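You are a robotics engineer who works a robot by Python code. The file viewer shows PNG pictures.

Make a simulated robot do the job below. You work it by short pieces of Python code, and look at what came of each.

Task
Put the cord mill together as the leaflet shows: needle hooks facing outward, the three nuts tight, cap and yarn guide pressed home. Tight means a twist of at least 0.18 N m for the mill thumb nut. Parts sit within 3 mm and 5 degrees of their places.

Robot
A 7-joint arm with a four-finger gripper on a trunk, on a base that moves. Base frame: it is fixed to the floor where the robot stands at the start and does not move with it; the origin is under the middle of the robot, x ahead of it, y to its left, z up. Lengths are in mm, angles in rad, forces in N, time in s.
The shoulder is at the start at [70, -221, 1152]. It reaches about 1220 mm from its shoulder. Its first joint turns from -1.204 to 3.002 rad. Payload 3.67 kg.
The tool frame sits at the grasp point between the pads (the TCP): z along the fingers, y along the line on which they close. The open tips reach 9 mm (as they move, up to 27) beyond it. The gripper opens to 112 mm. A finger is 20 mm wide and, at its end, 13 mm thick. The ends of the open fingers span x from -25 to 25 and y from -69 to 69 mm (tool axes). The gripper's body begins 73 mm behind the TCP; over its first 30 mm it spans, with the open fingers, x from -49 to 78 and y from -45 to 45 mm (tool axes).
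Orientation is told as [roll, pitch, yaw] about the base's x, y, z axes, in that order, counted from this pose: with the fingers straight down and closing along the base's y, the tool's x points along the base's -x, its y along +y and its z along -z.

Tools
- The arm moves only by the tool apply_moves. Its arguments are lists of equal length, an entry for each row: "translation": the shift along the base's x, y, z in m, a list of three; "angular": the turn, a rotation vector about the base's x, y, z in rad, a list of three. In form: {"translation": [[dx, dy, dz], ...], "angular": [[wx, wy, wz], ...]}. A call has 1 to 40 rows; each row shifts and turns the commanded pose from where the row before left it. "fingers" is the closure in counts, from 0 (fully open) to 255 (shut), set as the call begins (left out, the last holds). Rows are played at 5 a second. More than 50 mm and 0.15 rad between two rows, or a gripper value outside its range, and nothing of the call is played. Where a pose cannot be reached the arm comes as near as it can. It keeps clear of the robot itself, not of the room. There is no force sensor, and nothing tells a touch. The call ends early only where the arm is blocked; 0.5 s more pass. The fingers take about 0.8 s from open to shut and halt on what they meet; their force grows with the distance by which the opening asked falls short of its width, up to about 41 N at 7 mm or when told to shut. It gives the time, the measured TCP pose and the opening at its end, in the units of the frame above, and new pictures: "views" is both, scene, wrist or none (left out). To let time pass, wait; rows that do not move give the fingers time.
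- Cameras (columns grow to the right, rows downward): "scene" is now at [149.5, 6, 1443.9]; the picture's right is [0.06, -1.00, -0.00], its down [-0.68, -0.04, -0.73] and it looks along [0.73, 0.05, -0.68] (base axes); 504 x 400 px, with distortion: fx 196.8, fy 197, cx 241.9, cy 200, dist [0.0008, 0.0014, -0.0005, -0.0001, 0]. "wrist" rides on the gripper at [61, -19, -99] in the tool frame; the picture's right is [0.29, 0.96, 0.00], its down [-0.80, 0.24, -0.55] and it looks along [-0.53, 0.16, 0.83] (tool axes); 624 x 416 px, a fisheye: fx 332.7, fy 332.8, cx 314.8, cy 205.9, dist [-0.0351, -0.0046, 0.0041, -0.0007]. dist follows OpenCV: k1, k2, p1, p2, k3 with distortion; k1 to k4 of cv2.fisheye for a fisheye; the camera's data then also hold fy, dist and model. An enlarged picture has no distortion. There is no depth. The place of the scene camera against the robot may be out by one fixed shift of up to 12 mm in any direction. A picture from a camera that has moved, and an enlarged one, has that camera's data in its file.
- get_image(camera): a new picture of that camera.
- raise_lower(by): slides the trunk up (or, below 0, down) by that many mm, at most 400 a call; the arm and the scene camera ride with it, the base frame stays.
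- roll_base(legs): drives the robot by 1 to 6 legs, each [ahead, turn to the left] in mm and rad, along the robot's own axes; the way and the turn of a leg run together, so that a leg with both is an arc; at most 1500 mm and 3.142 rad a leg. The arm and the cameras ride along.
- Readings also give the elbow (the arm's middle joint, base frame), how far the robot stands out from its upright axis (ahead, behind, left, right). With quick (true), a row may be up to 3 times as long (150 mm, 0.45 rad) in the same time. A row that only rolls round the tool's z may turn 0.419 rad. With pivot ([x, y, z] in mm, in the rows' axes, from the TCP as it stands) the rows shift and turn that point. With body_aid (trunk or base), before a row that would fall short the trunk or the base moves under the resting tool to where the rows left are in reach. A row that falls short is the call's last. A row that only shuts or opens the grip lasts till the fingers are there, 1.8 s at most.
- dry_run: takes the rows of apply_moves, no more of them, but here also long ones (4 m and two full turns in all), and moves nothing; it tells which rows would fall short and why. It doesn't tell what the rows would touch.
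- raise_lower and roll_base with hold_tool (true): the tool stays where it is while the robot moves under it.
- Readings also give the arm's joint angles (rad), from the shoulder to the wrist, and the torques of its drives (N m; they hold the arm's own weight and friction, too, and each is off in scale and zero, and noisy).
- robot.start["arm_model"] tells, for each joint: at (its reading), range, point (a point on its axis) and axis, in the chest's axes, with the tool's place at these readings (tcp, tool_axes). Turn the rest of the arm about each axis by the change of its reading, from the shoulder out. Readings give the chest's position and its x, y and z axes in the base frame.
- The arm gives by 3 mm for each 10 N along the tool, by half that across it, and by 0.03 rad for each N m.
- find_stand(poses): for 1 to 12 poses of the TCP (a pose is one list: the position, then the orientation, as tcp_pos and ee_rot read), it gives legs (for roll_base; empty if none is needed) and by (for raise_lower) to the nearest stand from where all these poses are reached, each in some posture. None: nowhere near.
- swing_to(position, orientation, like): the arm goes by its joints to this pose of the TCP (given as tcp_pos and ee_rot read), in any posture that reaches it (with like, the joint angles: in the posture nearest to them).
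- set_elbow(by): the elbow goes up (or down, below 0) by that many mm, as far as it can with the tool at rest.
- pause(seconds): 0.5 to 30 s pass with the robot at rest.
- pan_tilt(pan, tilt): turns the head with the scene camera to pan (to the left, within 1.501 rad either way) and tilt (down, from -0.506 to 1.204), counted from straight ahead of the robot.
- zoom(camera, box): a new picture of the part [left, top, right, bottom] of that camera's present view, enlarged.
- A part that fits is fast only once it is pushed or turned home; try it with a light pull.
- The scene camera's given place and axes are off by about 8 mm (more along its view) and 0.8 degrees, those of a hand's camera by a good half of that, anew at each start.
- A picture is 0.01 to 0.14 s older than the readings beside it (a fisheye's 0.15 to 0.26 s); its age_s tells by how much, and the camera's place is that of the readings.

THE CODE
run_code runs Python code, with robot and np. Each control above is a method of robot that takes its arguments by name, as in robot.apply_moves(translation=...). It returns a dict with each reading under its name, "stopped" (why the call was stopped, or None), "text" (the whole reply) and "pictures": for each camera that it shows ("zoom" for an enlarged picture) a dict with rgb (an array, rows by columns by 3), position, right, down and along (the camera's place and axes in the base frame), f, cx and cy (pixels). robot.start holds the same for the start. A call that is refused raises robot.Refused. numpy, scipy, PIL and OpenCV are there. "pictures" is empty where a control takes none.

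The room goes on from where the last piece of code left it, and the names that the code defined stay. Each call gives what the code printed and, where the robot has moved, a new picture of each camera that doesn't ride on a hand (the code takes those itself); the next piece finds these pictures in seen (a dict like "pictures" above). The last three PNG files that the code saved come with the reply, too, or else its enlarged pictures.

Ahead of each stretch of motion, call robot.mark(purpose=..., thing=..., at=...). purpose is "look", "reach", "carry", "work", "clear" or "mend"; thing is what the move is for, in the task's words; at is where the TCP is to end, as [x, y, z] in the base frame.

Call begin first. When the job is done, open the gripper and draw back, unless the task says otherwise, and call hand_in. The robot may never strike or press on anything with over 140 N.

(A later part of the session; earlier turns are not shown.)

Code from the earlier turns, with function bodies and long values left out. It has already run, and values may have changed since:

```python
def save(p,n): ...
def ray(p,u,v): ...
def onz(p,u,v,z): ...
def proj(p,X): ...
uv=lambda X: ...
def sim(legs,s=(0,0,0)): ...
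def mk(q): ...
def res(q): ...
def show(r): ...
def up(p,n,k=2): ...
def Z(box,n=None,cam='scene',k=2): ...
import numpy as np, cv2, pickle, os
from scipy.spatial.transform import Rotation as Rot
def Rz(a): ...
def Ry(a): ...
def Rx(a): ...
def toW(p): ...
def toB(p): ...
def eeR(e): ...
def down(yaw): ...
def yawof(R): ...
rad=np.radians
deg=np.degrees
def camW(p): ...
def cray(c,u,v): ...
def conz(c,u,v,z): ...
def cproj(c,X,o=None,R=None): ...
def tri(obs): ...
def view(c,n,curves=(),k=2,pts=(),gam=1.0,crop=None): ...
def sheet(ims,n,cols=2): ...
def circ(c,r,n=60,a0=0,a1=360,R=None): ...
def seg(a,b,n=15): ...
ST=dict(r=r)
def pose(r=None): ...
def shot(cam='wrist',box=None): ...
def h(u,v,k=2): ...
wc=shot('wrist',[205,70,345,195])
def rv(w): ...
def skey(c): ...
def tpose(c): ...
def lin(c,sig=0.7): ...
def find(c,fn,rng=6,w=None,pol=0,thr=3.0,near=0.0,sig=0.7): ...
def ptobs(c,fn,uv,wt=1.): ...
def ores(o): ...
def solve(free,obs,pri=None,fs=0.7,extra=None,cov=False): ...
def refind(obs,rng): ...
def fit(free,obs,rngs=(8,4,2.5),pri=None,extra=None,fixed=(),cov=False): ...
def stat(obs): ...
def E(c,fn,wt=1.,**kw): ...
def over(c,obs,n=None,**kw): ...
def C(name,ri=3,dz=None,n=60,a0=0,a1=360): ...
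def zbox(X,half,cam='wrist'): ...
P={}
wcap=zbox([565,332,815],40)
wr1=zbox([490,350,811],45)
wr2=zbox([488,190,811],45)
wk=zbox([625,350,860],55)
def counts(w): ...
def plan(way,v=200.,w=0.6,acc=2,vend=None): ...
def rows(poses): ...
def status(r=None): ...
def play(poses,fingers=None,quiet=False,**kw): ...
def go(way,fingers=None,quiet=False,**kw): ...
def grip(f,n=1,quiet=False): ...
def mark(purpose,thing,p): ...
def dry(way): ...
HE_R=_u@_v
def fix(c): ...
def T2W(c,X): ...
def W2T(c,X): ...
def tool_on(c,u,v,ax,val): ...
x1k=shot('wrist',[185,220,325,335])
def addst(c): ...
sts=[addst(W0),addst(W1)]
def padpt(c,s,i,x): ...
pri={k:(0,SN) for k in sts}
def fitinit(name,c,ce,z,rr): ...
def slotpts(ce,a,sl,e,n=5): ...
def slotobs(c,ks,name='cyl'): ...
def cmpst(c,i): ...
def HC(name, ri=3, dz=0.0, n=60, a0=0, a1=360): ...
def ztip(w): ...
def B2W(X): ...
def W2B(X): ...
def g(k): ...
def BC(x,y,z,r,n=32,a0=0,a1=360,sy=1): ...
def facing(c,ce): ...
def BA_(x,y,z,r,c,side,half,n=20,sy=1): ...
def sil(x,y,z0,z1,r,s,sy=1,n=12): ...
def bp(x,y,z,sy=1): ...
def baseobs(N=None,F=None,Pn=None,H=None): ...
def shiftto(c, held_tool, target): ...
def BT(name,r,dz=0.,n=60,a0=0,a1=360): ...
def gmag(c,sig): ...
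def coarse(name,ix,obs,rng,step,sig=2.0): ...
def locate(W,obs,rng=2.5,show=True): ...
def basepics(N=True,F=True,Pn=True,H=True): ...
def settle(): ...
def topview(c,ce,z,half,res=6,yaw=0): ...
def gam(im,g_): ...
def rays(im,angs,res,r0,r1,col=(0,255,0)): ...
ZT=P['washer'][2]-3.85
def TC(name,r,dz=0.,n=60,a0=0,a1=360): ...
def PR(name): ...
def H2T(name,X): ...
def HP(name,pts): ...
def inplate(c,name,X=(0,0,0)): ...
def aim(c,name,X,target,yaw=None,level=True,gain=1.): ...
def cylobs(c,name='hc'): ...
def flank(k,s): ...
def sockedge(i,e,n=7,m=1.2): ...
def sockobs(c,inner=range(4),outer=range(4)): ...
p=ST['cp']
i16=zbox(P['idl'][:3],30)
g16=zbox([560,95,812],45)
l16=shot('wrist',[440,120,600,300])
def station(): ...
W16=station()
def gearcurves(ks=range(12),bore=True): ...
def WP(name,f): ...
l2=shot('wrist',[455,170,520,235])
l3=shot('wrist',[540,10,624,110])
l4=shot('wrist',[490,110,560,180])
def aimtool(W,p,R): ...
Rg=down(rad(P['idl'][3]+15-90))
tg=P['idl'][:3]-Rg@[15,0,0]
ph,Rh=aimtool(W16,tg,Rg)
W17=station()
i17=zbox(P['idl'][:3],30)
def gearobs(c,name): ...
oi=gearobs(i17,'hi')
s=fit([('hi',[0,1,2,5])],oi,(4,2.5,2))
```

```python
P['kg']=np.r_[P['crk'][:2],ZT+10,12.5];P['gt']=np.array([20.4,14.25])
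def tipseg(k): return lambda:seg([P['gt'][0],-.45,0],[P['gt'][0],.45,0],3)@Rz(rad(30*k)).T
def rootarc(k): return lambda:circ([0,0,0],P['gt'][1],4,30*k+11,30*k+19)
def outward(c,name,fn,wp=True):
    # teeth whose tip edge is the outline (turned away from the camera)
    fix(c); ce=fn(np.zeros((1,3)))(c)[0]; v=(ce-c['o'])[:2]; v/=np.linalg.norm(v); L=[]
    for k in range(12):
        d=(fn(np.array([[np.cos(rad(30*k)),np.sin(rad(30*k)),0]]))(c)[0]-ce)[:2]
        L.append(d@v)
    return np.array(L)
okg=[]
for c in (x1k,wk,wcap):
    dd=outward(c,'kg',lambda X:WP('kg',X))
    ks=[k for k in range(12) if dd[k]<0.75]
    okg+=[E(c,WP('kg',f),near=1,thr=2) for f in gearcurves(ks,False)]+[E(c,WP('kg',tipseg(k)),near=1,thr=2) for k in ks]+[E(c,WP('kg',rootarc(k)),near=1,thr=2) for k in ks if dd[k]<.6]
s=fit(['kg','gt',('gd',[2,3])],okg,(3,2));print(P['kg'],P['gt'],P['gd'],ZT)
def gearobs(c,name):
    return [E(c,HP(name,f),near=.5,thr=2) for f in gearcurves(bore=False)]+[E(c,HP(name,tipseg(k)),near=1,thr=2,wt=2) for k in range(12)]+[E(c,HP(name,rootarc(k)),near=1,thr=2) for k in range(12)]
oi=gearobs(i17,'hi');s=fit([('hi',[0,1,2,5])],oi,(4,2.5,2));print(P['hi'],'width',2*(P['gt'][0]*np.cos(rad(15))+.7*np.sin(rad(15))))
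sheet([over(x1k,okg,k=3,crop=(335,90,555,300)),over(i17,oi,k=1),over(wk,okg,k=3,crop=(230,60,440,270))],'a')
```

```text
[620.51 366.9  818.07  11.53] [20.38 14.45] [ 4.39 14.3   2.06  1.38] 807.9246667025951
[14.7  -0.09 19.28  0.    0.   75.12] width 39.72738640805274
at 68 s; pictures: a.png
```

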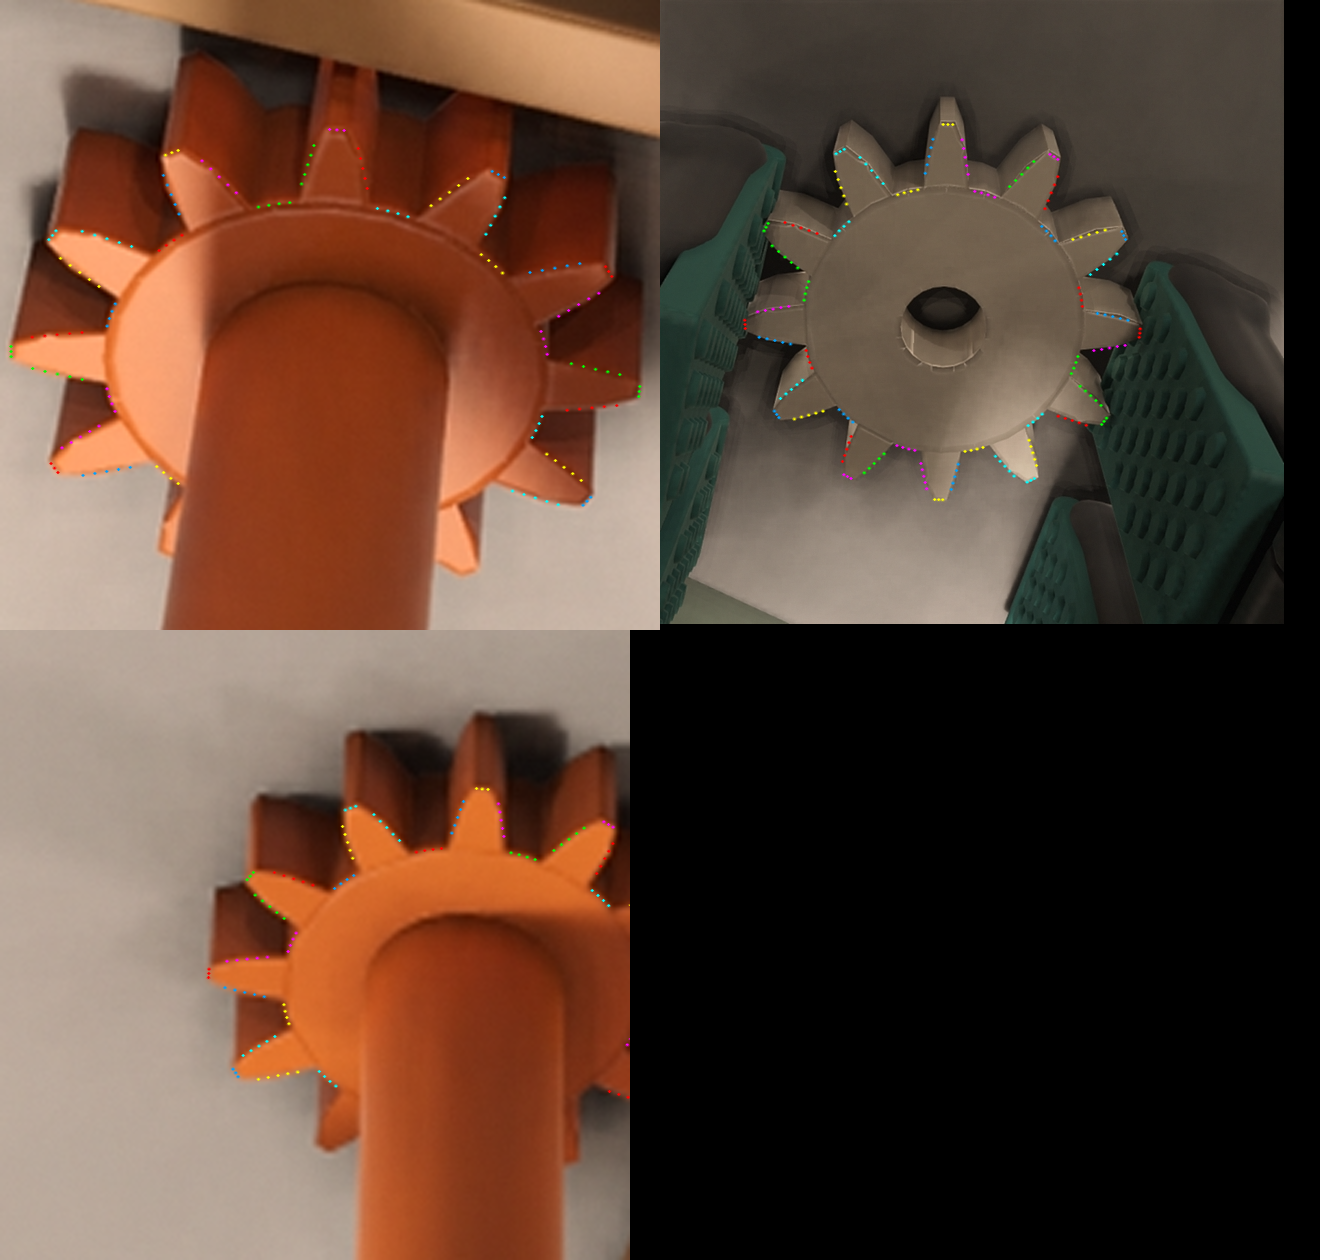

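```python
ph,Rh=aim(W17,'hi',[0,0,-10],[66.8,0,95],yaw=75);print(ph,deg(yawof(Rh)))
mark('carry','idler gear',B2W([80.7,0,33.3]))
p=ST['cp']
go([(p+[0,0,25],None,80),([630,50,945],None,170),(ph+[0,25,6],Rh,190),(ph,None,90)],acc=3,quiet=True);settle();status()
W18=station();i18=zbox(T2W(W18,P['hi'][:3]),27);c18=zbox(B2W([10,0,49]),55)
oi=gearobs(i18,'hi');s=fit([('hi',[0,1,2,5])],oi,(4,2.5,2));print(P['hi'])
view(W18,'a',[BC(0,'py','sz',3,12,sy=s)(W18) for s in (1,-1)]+[BC('shx',0,4,8,12)(W18),BC('ix',0,4,8,12)(W18),BC(0,0,48.85,45,40)(W18)],gam=.7)
```

```text
[ 624.72 -297.1   946.57] -82.51661510272933
t 72.7 p [ 625.68 -296.22  947.9 ] yaw -82.7 err [0.96 0.88 1.33] mrad [-1.8 -3.5 -3.1] w 39.5 j [1.806, 1.108, 1.33, 2.107, 1.642, 1.496, -0.719] tq [32.05, -5.93, 19.57, 0.24, -0.35, 0.25, 0.04] 
[15.1  -0.12 18.49  0.    0.   75.36]
at 73 s; pictures: scene, a.png
```

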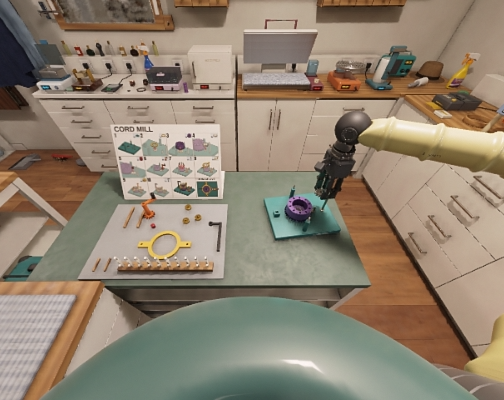

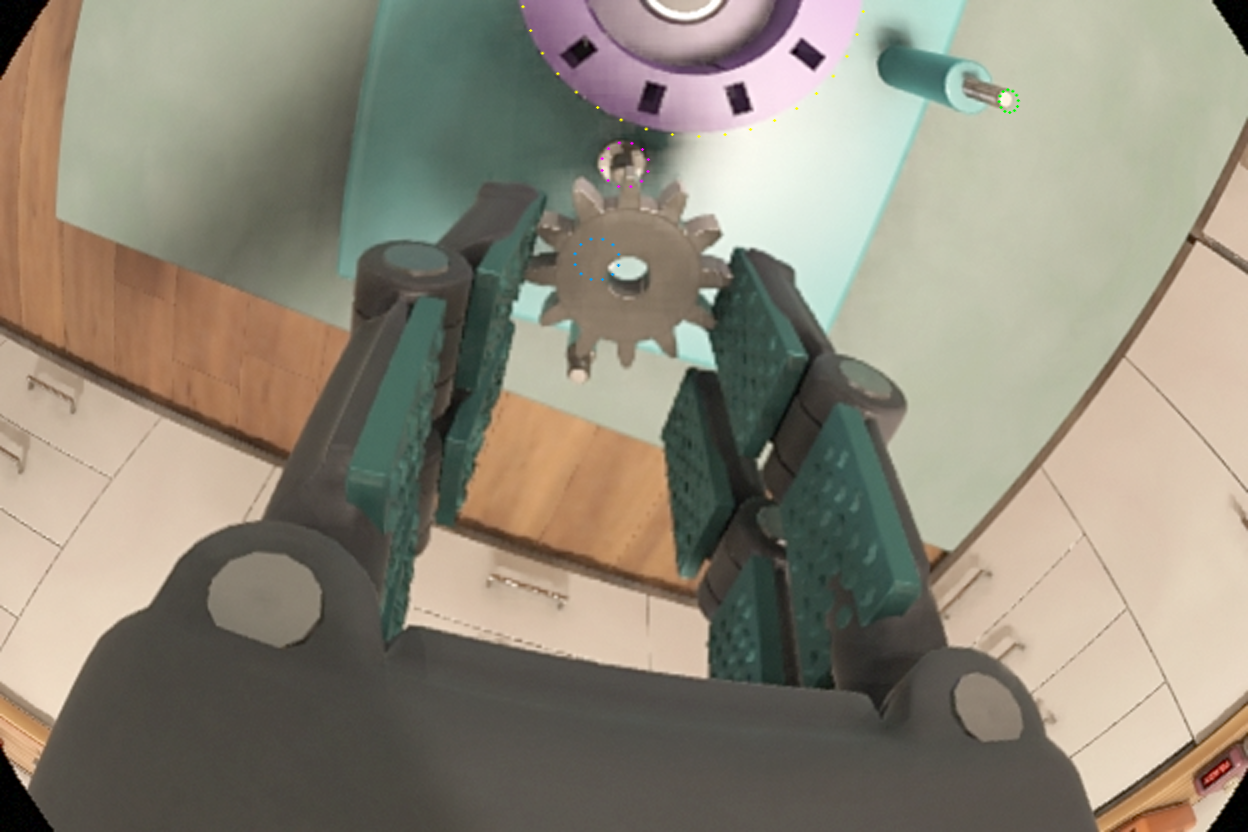

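```python
P['shz']=np.array([86.5])
def CB(pts): return lambda c:B2W((pts() if callable(pts) else pts)@Rz(rad(P['cB'][5])).T+P['cB'][:3])
def seatobs(c,ks=range(10),a0=0,a1=360,inner=True):
    L=[E(c,CB(circ([0,0,0],44.94,40,a0,a1)))]+([E(c,CB(circ([0,0,0],28.93,30,a0,a1)))] if inner else [])
    return L+[E(c,CB(slotpts(np.zeros(3),36*k,P['slot'][1:],e)),thr=5) for k in ks for e in range(4)]
f18=zbox(B2W([0,80,55]),26);s18=zbox(B2W([102,0,80]),14);p18=zbox(B2W([66,0,10]),16);c18=shot('wrist',[255,0,440,75])
o18=baseobs(F=f18)+[E(s18,BC('shx',0,'shz','srt',16)),E(p18,BA_('ix',0,'cz','cr',p18,0,110))]
oc18=seatobs(c18,ks=(0,1,2,9,8),a0=-90,a1=100)+[E(c18,BC(0,0,'hz','hri'))]
locate(W18,o18[:3]+o18[4:]+oc18[-1:],3)
print(fit(['shz'],o18[3:4],(8,4,2)),P['shz'])
print(fit([('cB',[0,1,2,5])],oc18[:-1],(4,2))[:4],P['cB'])
print(inplate(W18,'hi',[0,0,-10]))
sheet([over(c,o18+oc18+oi,k=1,gam=.8) for c in (f18,s18,p18,c18,i18)],'a',3)
```

```text
loc n72.7 vis-cmd [1.6  0.5  1.64] [-2.84 -3.4  -2.22] pts 105 res 0.22 max 0.84
[(16, 0.62)] [86.49]
[(39, 0.1), (30, 0.08), (5, 0.02), (5, 0.09)] [-0.4  -0.02 49.19  0.    0.   -0.02]
(array([65.98,  2.12, 95.93]), array([-3.05,  0.27]), np.float64(75.17164216467226))
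at 73 s; pictures: a.png
```

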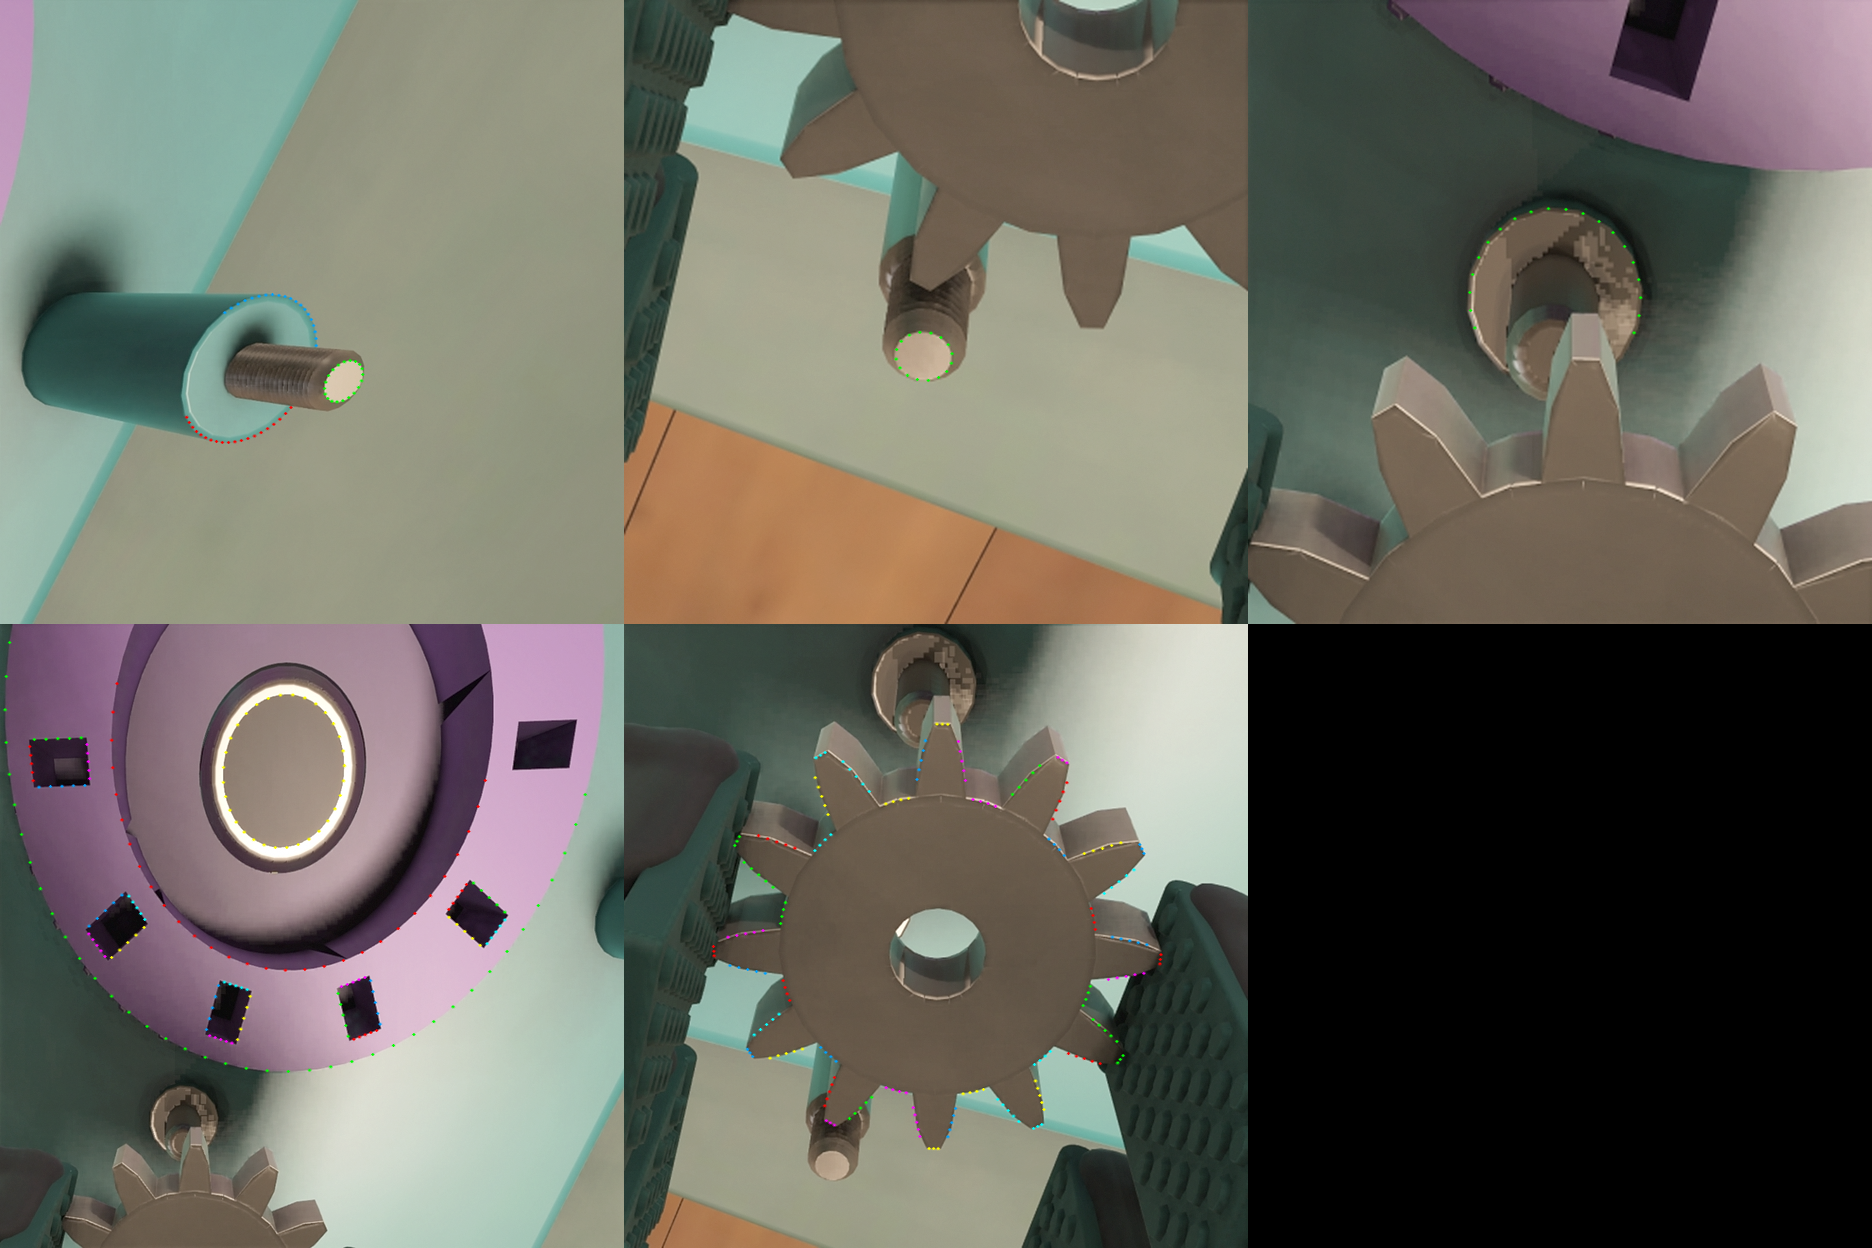

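```python
P['cB'][2]=49.0
ph,Rh=aim(W18,'hi',[0,0,-10],[66.4,0,27],yaw=75)
go([(ph+[0,0,55],Rh,40),(ph,None,55)],quiet=True);settle();status()
W19=station();i19=zbox(T2W(W19,P['hi'][:3]),27);f19=zbox(B2W([0,80,55]),26);s19=zbox(B2W([102,0,70]),22);c19=shot('wrist',[235,0,480,90])
o19=[E(s19,sil('shx',0,30,70,'pinr',s)) for s in (1,-1)]+[E(s19,BC('shx',0,'shz','srt',16))]+seatobs(c19,ks=(0,1,9),a0=-60,a1=80)
locate(W19,o19,2)
oi=gearobs(i19,'hi');s=fit([('hi',[0,1,2,5])],oi,(4,2.5,2));print(P['hi'])
print(inplate(W19,'hi',[0,0,-10]))
b19=zbox(T2W(W19,P['hi'][:3]+[0,0,4]),9)
sheet([over(c,o19+oi,k=1,gam=.8) for c in (s19,c19,i19)]+[view(b19,None,[BC('ix',0,'iz','irt')(b19),BC('ix',0,22.7,4)(b19),HP('hi',circ([0,0,-10],4.4,30))(b19)],k=1,gam=.7)],'a')
```

```text
t 75.5 p [ 622.52 -298.67  879.1 ] yaw -82.7 err [-0.12 -0.78  1.51] mrad [-4.8 -3.6 -0.1] w 39.5 j [1.737, 1.105, 1.272, 2.108, 1.555, 1.407, -0.709] tq [31.17, -3.42, 17.71, 2.24, -0.3, 0.24, 0.0] 
loc n75.5 vis-cmd [1.3  0.58 0.92] [-5.55 -3.27  1.14] pts 167 res 0.08 max 0.26
[15.19 -0.14 18.32  0.    0.   75.33]
(array([66.26, -0.37, 26.41]), array([-2.67,  0.46]), np.float64(75.16842439225255))
at 75 s; pictures: scene, a.png
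```

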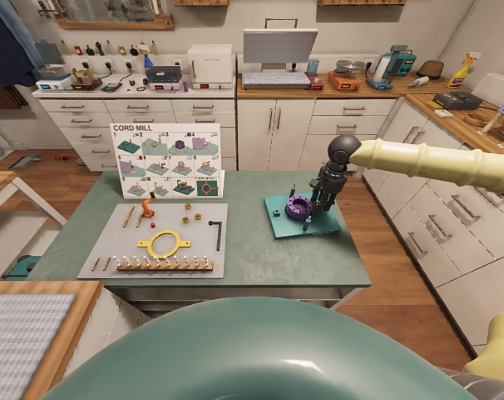

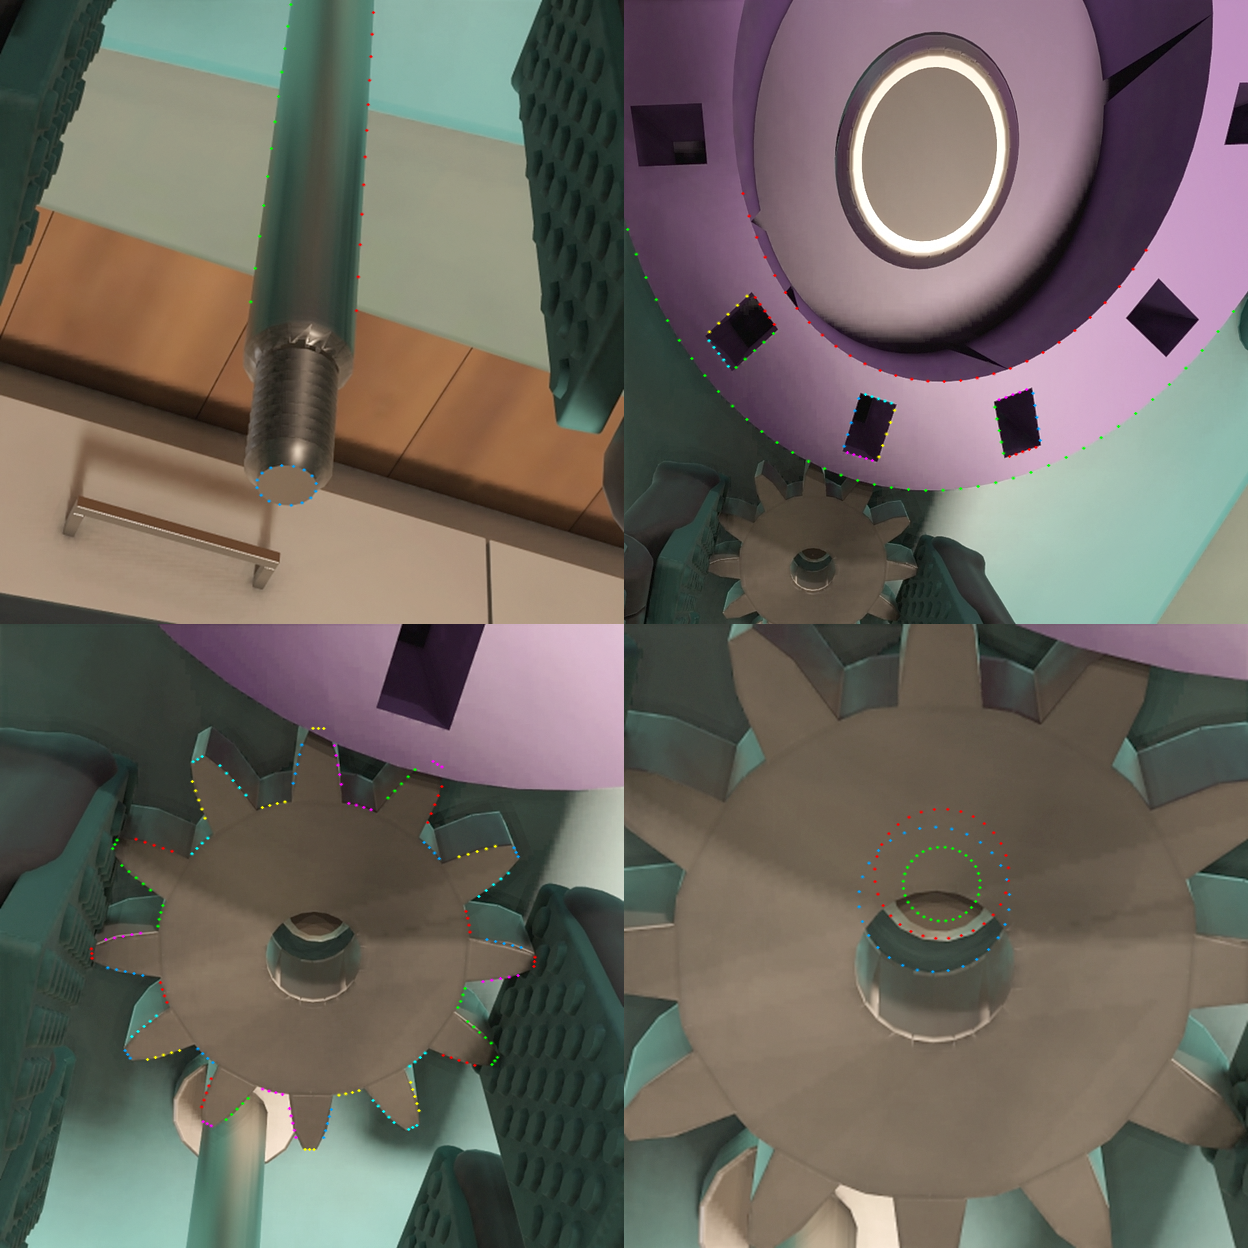

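```python
ph,Rh=aim(W19,'hi',[0,0,-10],[65.9,0,4.0],yaw=75)
go([([ph[0],ph[1],ST['cp'][2]-.7],Rh,5),(ph,None,20)],quiet=True);settle();status()
W20=station();i20=zbox(T2W(W20,P['hi'][:3]),27);s20=zbox(B2W([102,0,60]),22);c20=shot('wrist',[225,0,500,100])
o20=[E(s20,sil('shx',0,30,70,'pinr',s)) for s in (1,-1)]+[E(i20,BC('ix',0,'iz','irt',16))]+seatobs(c20,ks=(0,1,9),a0=-60,a1=80)
locate(W20,o20,2)
oi=gearobs(i20,'hi');s=fit([('hi',[0,1,2,5])],oi,(4,2.5,2));print(P['hi'])
print(inplate(W20,'hi',[0,0,-10]))
sheet([over(c,o20+oi,k=1,gam=.8) for c in (c20,i20)],'a')
```

```text
t 78.0 p [ 623.49 -297.8   857.3 ] yaw -83.1 err [ 0.58 -0.22  2.16] mrad [-0.7 -1.6 -4.2] w 39.5 j [1.712, 1.103, 1.253, 2.101, 1.532, 1.37, -0.702] tq [32.48, -2.98, 17.47, 1.93, -0.32, -0.01, -0.05] 
loc n78.0 vis-cmd [1.33 0.58 1.65] [ 0.13 -2.77 -4.53] pts 153 res 0.10 max 0.80
[15.11 -0.11 18.46  0.    0.   75.34]
(array([65.82,  0.15,  4.68]), array([ 5.71, -0.29]), np.float64(74.68459829027162))
at 78 s; pictures: scene, a.png
```

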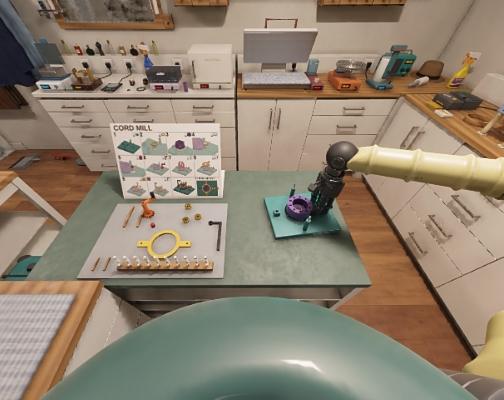

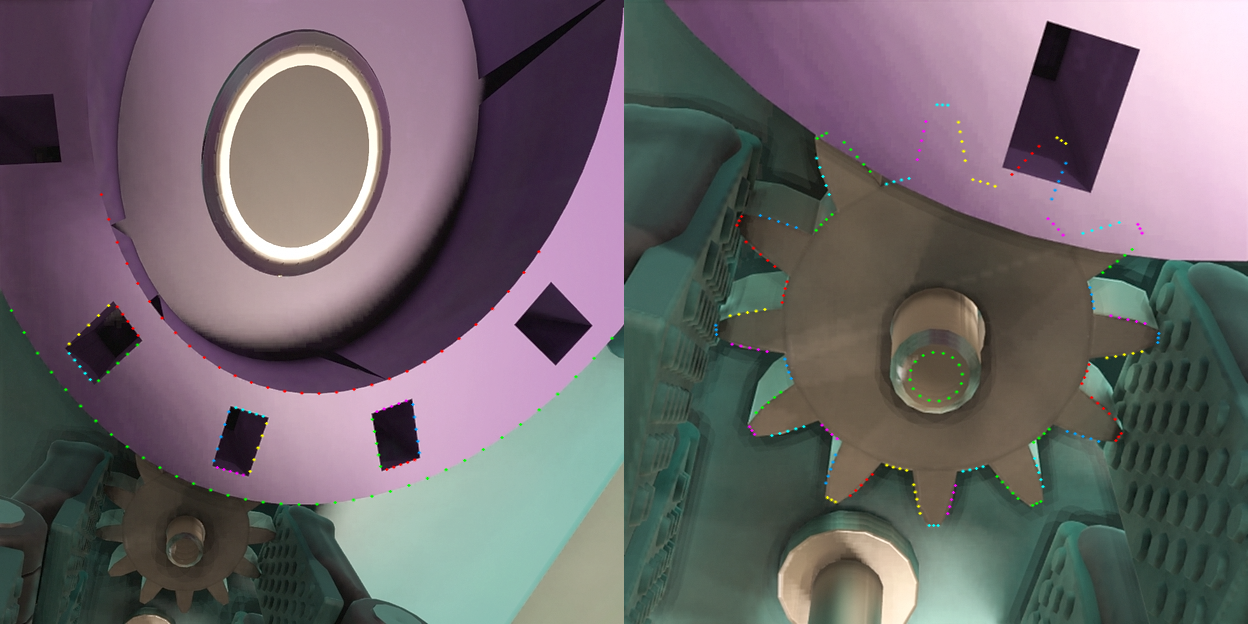

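```python
p=ST['cp'];mark('clear','idler gear',p+[0,0,95])
grip(counts(48),quiet=True)
go([(p+[0,0,20],None,70),(p+[0,0,95],None,140)],quiet=True)
Rg=down(rad(-72));tg=P['pcap']-Rg@[15,0,0];tg[2]=ZT+3+ztip(14)
mark('reach','cap',tg)
go([([610,-200,960],None,170),(tg+[0,-25,110],Rg,200),(tg+[0,0,85],None,130),(tg+[0,0,42],None,100)],fingers=counts(26),acc=3,quiet=True);settle();status()
W21=station();k21=zbox(P['pcap']-[0,0,7],17)
sheet([view(k21,None,[circ(P['pcap'],3.5,16)],k=1,gam=.8),view(W21,None,k=1),view(zbox(B2W([75,0,15]),55,'scene'),None,k=1.24,gam=.8)],'a')
```

```text
t 86.4 p [569.45 319.78 882.1 ] yaw -72.1 err [-0.21 -1.07  1.33] mrad [-1.3 -2.5 -1.7] w 26.9 j [1.67, -0.072, 1.382, 1.634, 1.658, 1.374, -0.201] tq [42.78, 3.9, 20.9, -0.36, -0.18, 0.02, -0.08]
at 86 s; pictures: scene, a.png
```

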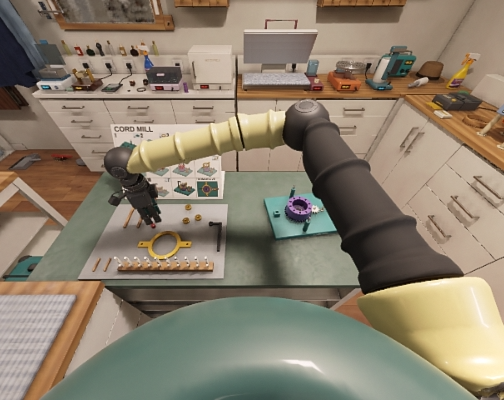

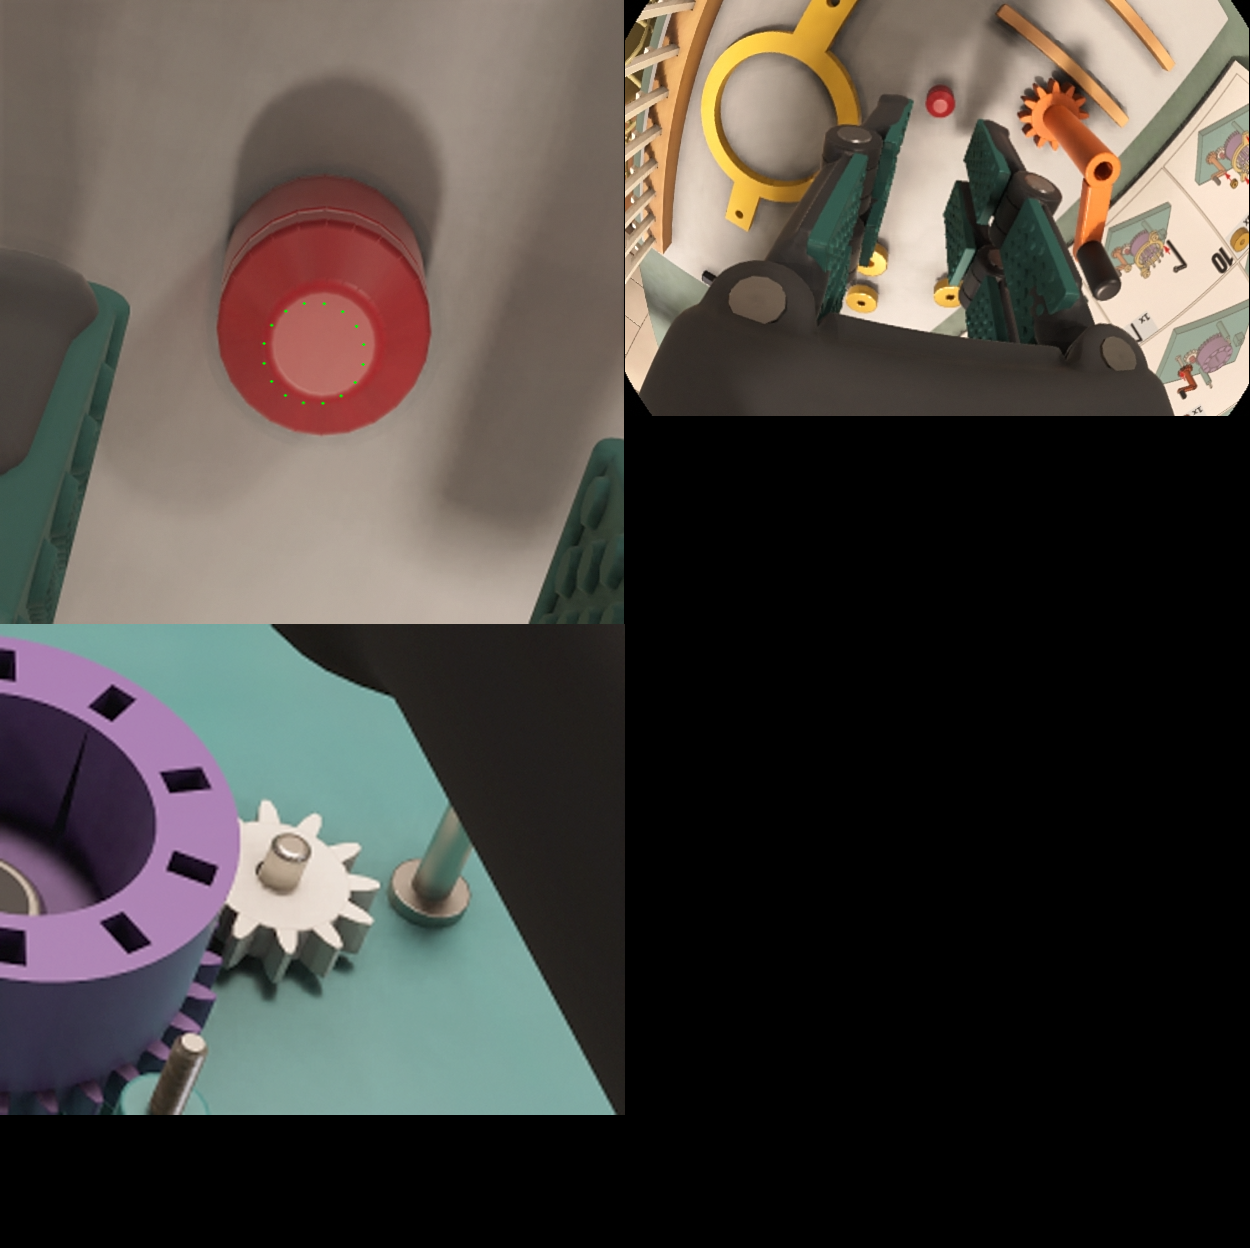

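```python
kg21=zbox(P['kg'][:3],28);kt21=zbox(P['crk'][:3],20);kk21=zbox([652,332,890],32);r21=zbox([488,273,814],62);rh21a=zbox([489,353,814],22);rh21b=zbox([487,193,814],22)
n21=[zbox([410,y,850],40) for y in (360,290,220)];nu21=[zbox(X,22) for X in ([588,197,820],[600,163,820],[650,197,820])]
P['capd']=np.array([3.6,7.3,-2.2,-15.])
ok21=[E(kt21,C('crk',4,n=24))]+[E(kg21,WP('kg',f),near=1,thr=2) for f in gearcurves([2,3,4,5,6,7,8],False)]+[E(kg21,WP('kg',tipseg(k)),near=1,thr=2) for k in range(2,9)]
locate(W21,ok21,3)
def capobs(c,fn,side=True):
    fix(c); ce=fn(np.zeros((1,3)))(c)[0]; ex=fn(np.array([[1.,0,0]]))(c)[0]-ce; ey=fn(np.array([[0,1.,0]]))(c)[0]-ce; v=ce-c['o']; a=deg(np.arctan2(v@ey,v@ex))
    return [E(c,fn(lambda:circ([0,0,0],P['capd'][0],24)),near=1,thr=1.5),E(c,fn(lambda:circ([0,0,P['capd'][2]],P['capd'][1],24,a-85,a+85))),E(c,fn(lambda:circ([0,0,P['capd'][3]],P['capd'][1],16,a+125,a+235)),near=1,thr=1.5)]
P['capw']=np.r_[P['pcap'],0]
fn=lambda f:WP('capw',f)
oc=capobs(k21,fn);coarse('capw',[0,1],oc[:2],2,.1);oc+=capobs(x1k,fn)+capobs(wcap,fn)
print(fit([('capw',[0,1,2]),'capd'],oc,(4,3,2)),P['capw'],P['capd'],ZT)
sheet([over(k21,oc,k=1,gam=.8),over(x1k,oc,k=4,crop=(65,175,221,331)),over(kg21,ok21,k=1),view(kk21,None,k=1),view(n21[0],None,k=1),view(n21[1],None,k=1)],'a',3)
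```

```text
loc n86.4 vis-cmd [ 0.5  -0.79  1.56] [-2.24 -2.09 -1.23] pts 115 res 0.42 max 1.45
[(24, 0.1), (24, 0.46), (16, 0.29), (24, 1.09), (24, 0.24), (16, 0.14), (24, 0.75), (24, 0.19), (16, 0.17)] [565.07 336.05 824.35   0.  ] [  3.53   7.39  -3.23 -16.17] 807.9246667025951
at 86 s; pictures: a.png
```

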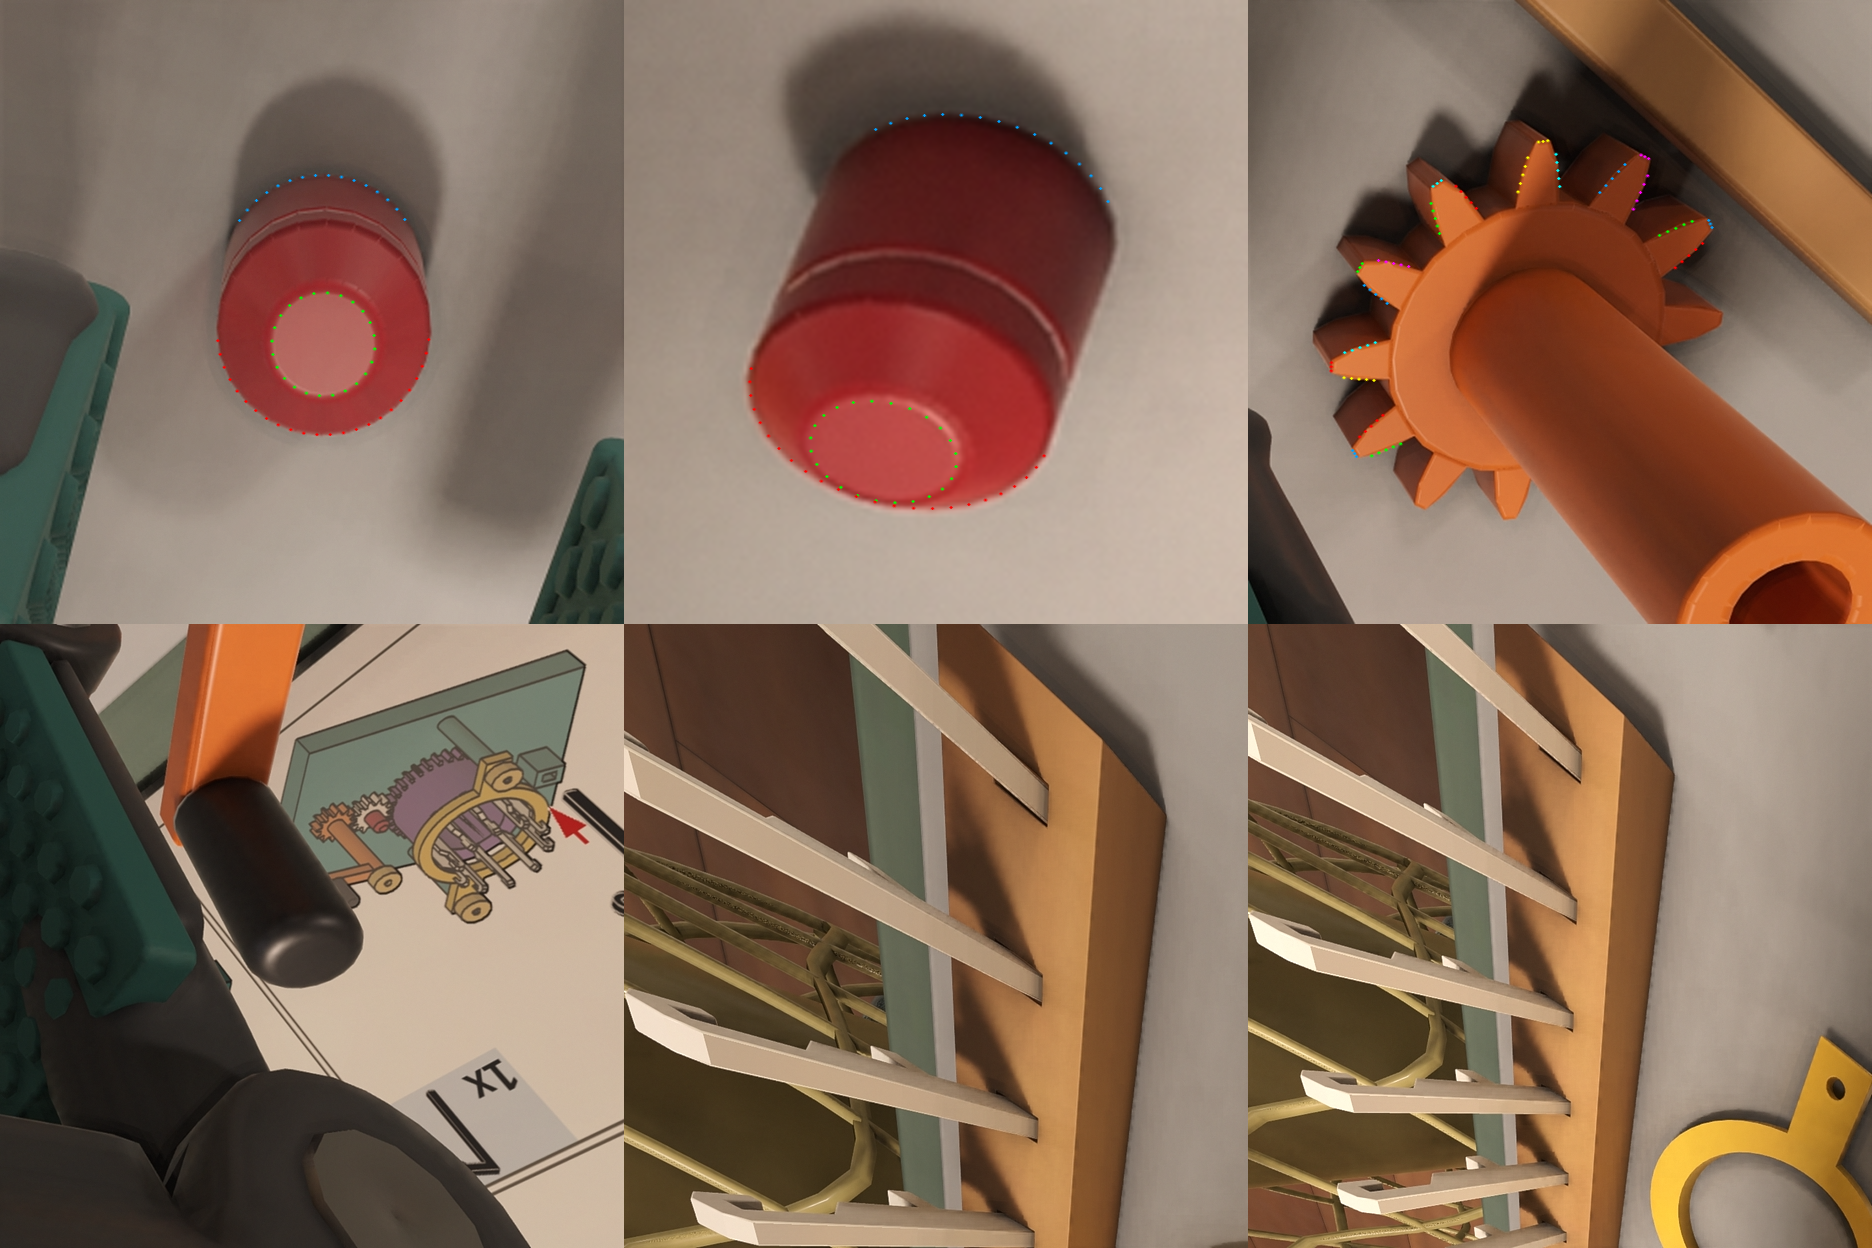

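```python
Rg=down(rad(-72));tg=P['capw'][:3]-Rg@[15,0,0];tg[2]=ZT+3.5+ztip(14.8)
ph,Rh=aimtool(W21,tg,Rg);mark('reach','cap',tg)
go([(ph+[0,0,25],Rh,60),(ph,None,45)],quiet=True);grip(255,quiet=True);settle();status()
W22=station();k22=zbox(P['capw'][:3]-[0,0,7],15);kg22=zbox(P['kg'][:3],28);r22=zbox([488,273,814],62);rh22=zbox([489,353,814],22)
# ring as a landmark, from the earlier views
P['ring'][2]=815;P['rh1'][2]=815;P['rh2'][2]=815
def ringobs(c): return [E(c,C('ring',3,n=100),w=(.5,.5,-.3)),E(c,C('ring',4,n=100),w=(.5,.5,-.3))]
o=[E(wr1,C('rh1',n=24)),E(rh21a,C('rh1',n=24))];coarse('rh1',[0,1,2],o,3,.25);print(fit(['rh1'],o,(4,2)),P['rh1'])
o=[E(wr2,C('rh2',n=24)),E(rh21b,C('rh2',n=24))];coarse('rh2',[0,1,2],o,3,.25);print(fit(['rh2'],o,(4,2)),P['rh2'])
P['ring'][:3]=(P['rh1'][:3]+P['rh2'][:3])/2
orr=ringobs(wc)+ringobs(r21);print(fit(['ring'],orr,(4,2)),P['ring'])
o22=[E(rh22,C('rh1',n=24))]+ringobs(r22)+[E(kg22,WP('kg',f),near=1,thr=2) for f in gearcurves([2,3,4,5],False)]+[E(kg22,WP('kg',tipseg(k)),near=1,thr=2) for k in range(2,6)]
locate(W22,o22,2.5)
P['hk']=np.r_[W2T(W22,P['capw'][:3]),0,0,0];print(P['hk'])
fn=lambda f:HP('hk',f)
oc=capobs(k22,fn);print(fit([('hk',[0,1])],oc,(10,5,2)),P['hk']);z0_=P['hk'].copy();print(fit([('hk',[0,1,2])],oc,(3,2)),P['hk'])
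sheet([over(c,oc+o22,k=1,gam=.8) for c in (k22,kg22,r22)]+[view(W22,None,k=1)],'a')
```

```text
t 89.3 p [570.76 321.91 838.2 ] yaw -72.1 err [ 1.56 -0.67  0.44] mrad [-4.1 -2.7 -2.9] w 15.1 j [1.63, -0.084, 1.335, 1.618, 1.618, 1.332, -0.199] tq [43.61, 1.83, 19.74, 0.59, -0.31, 0.18, -0.04] 
[(24, 0.17), (19, 0.29)] [488.41 353.51 815.69   3.68]
[(24, 0.33), (19, 0.46)] [486.31 193.73 815.63   3.7 ]
[(88, 0.11), (100, 0.09), (72, 0.16), (91, 0.12)] [487.31 273.66 815.85  54.95  43.28]
loc n89.3 vis-cmd [ 1.12 -0.97  0.89] [-4.84 -3.7  -2.23] pts 244 res 0.47 max 1.08
[15.4  -0.56 14.26  0.    0.    0.  ]
[(6, 0.83), (18, 0.72), (16, 0.29)] [15.53 -0.08 14.26  0.    0.    0.  ]
[(5, 1.08), (16, 0.35), (15, 0.2)] [15.45 -0.07 14.49  0.    0.    0.  ]
at 89 s; pictures: scene, a.png
```

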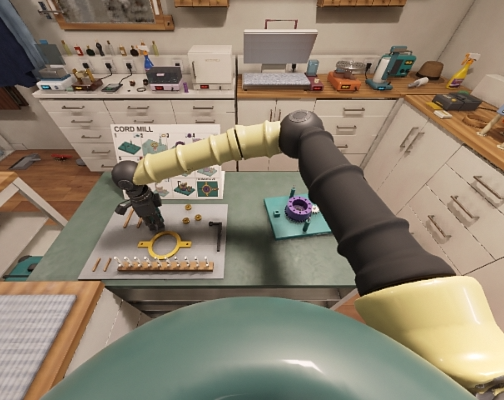

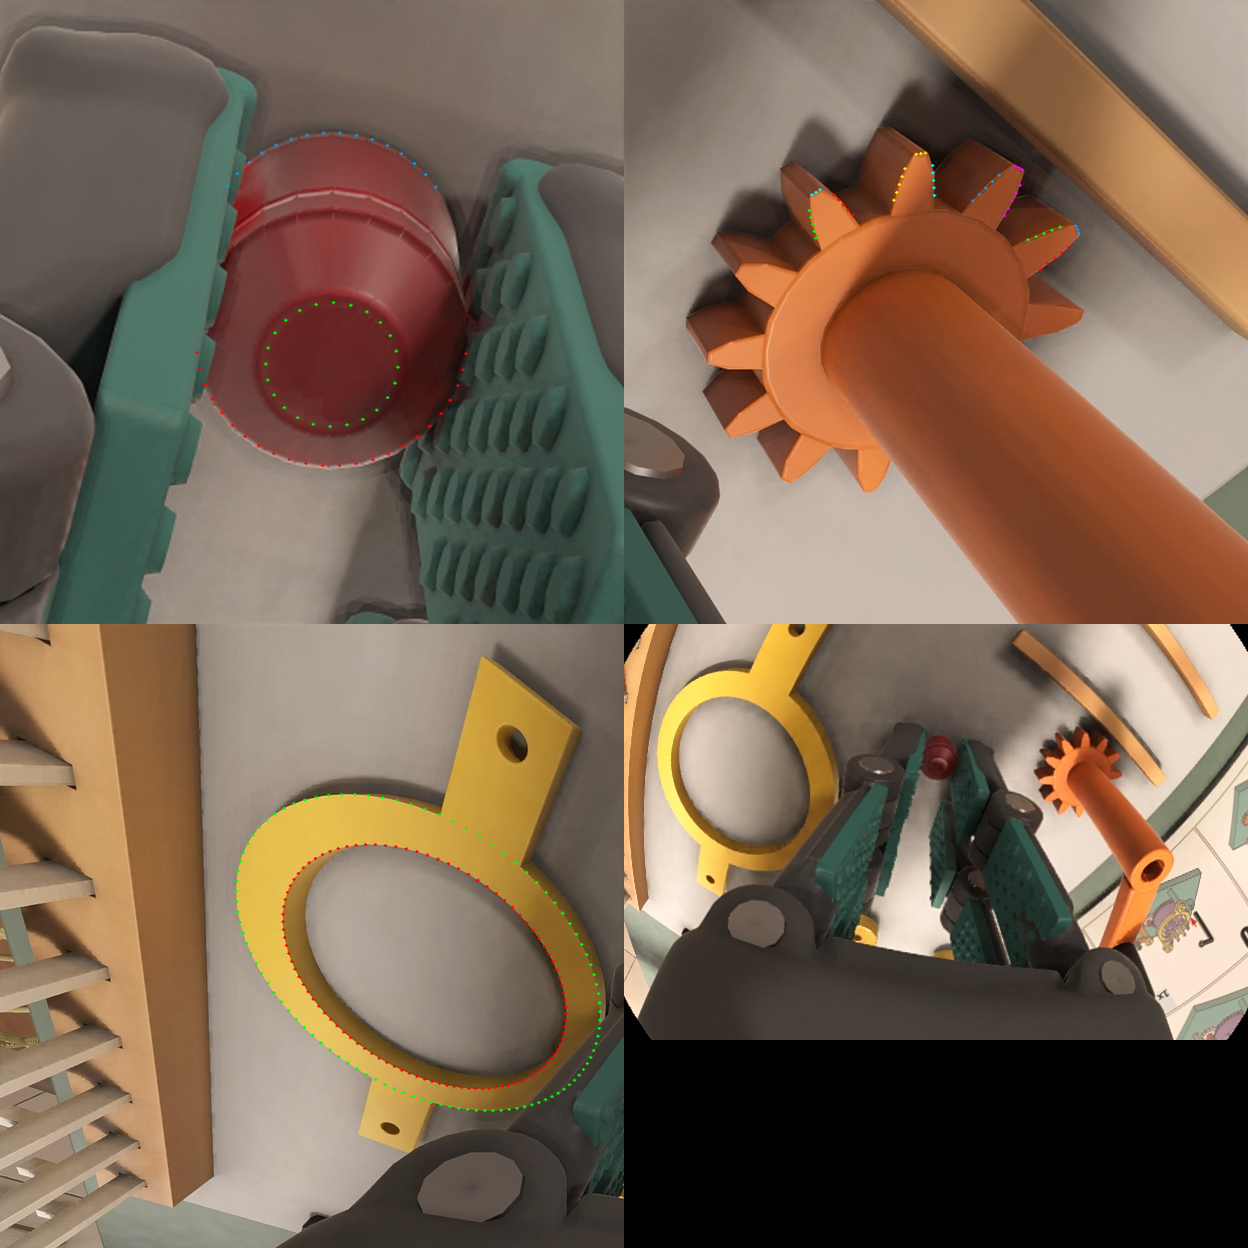

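```python
P['hk'][:3]=[15.5,-.08,14.35]
ph,Rh=aim(W22,'hk',[0,0,-16],[66,0,92],yaw=0);print(ph,deg(yawof(Rh)))
mark('carry','cap',B2W([81.5,0,44.5]))
p=ST['cp']
go([(p+[0,0,30],None,90),([572,290,950],None,170),(ph+[-3,30,12],Rh,190),(ph,None,90)],acc=3,quiet=True);settle();status()
def outerpics(W,pin=True):
    f=zbox(B2W([0,80,55]),26);s=zbox(B2W([102,0,80]),16);c=shot('wrist',[240,0,460,80])
    o=baseobs(F=f)+[E(s,BC('shx',0,'shz','srt',16))]+seatobs(c,ks=(0,1,9),a0=-60,a1=80)+[E(c,BC(0,0,'hz','hri'))]
    return [f,s,c],o
W23=station();cs,o23=outerpics(W23);locate(W23,o23,3)
k23=zbox(T2W(W23,P['hk'][:3]+[0,0,7]),15);oc=capobs(k23,lambda f:HP('hk',f));print(fit([('hk',[0,1])],oc,(4,2)),P['hk'])
print(inplate(W23,'hk',[0,0,-16]))
sheet([over(c,oc+o23,k=1,gam=.8) for c in (k23,cs[1],cs[2])]+[view(W23,None,k=1)],'a')
```

```text
[ 623.17 -296.43  945.21] -82.32986639738185
t 95.8 p [ 622.99 -297.35  946.7 ] yaw -82.5 err [-0.18 -0.92  1.49] mrad [-0.   2.  -2.4] w 15.1 j [1.806, 1.115, 1.323, 2.108, 1.648, 1.484, -0.728] tq [31.09, -5.6, 18.72, -0.2, -0.2, 0.12, -0.1] 
loc n95.8 vis-cmd [ 1.09 -0.86  1.46] [ 0.62  0.97 -2.76] pts 238 res 0.09 max 0.38
[(2, 0.93), (13, 0.78), (15, 0.73)] [15.41  0.03 14.35  0.    0.    0.  ]
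(array([65.78,  0.02, 92.67]), array([6.5 , 2.89]), np.float64(-0.03067830006246205))
at 96 s; pictures: scene, a.png
```

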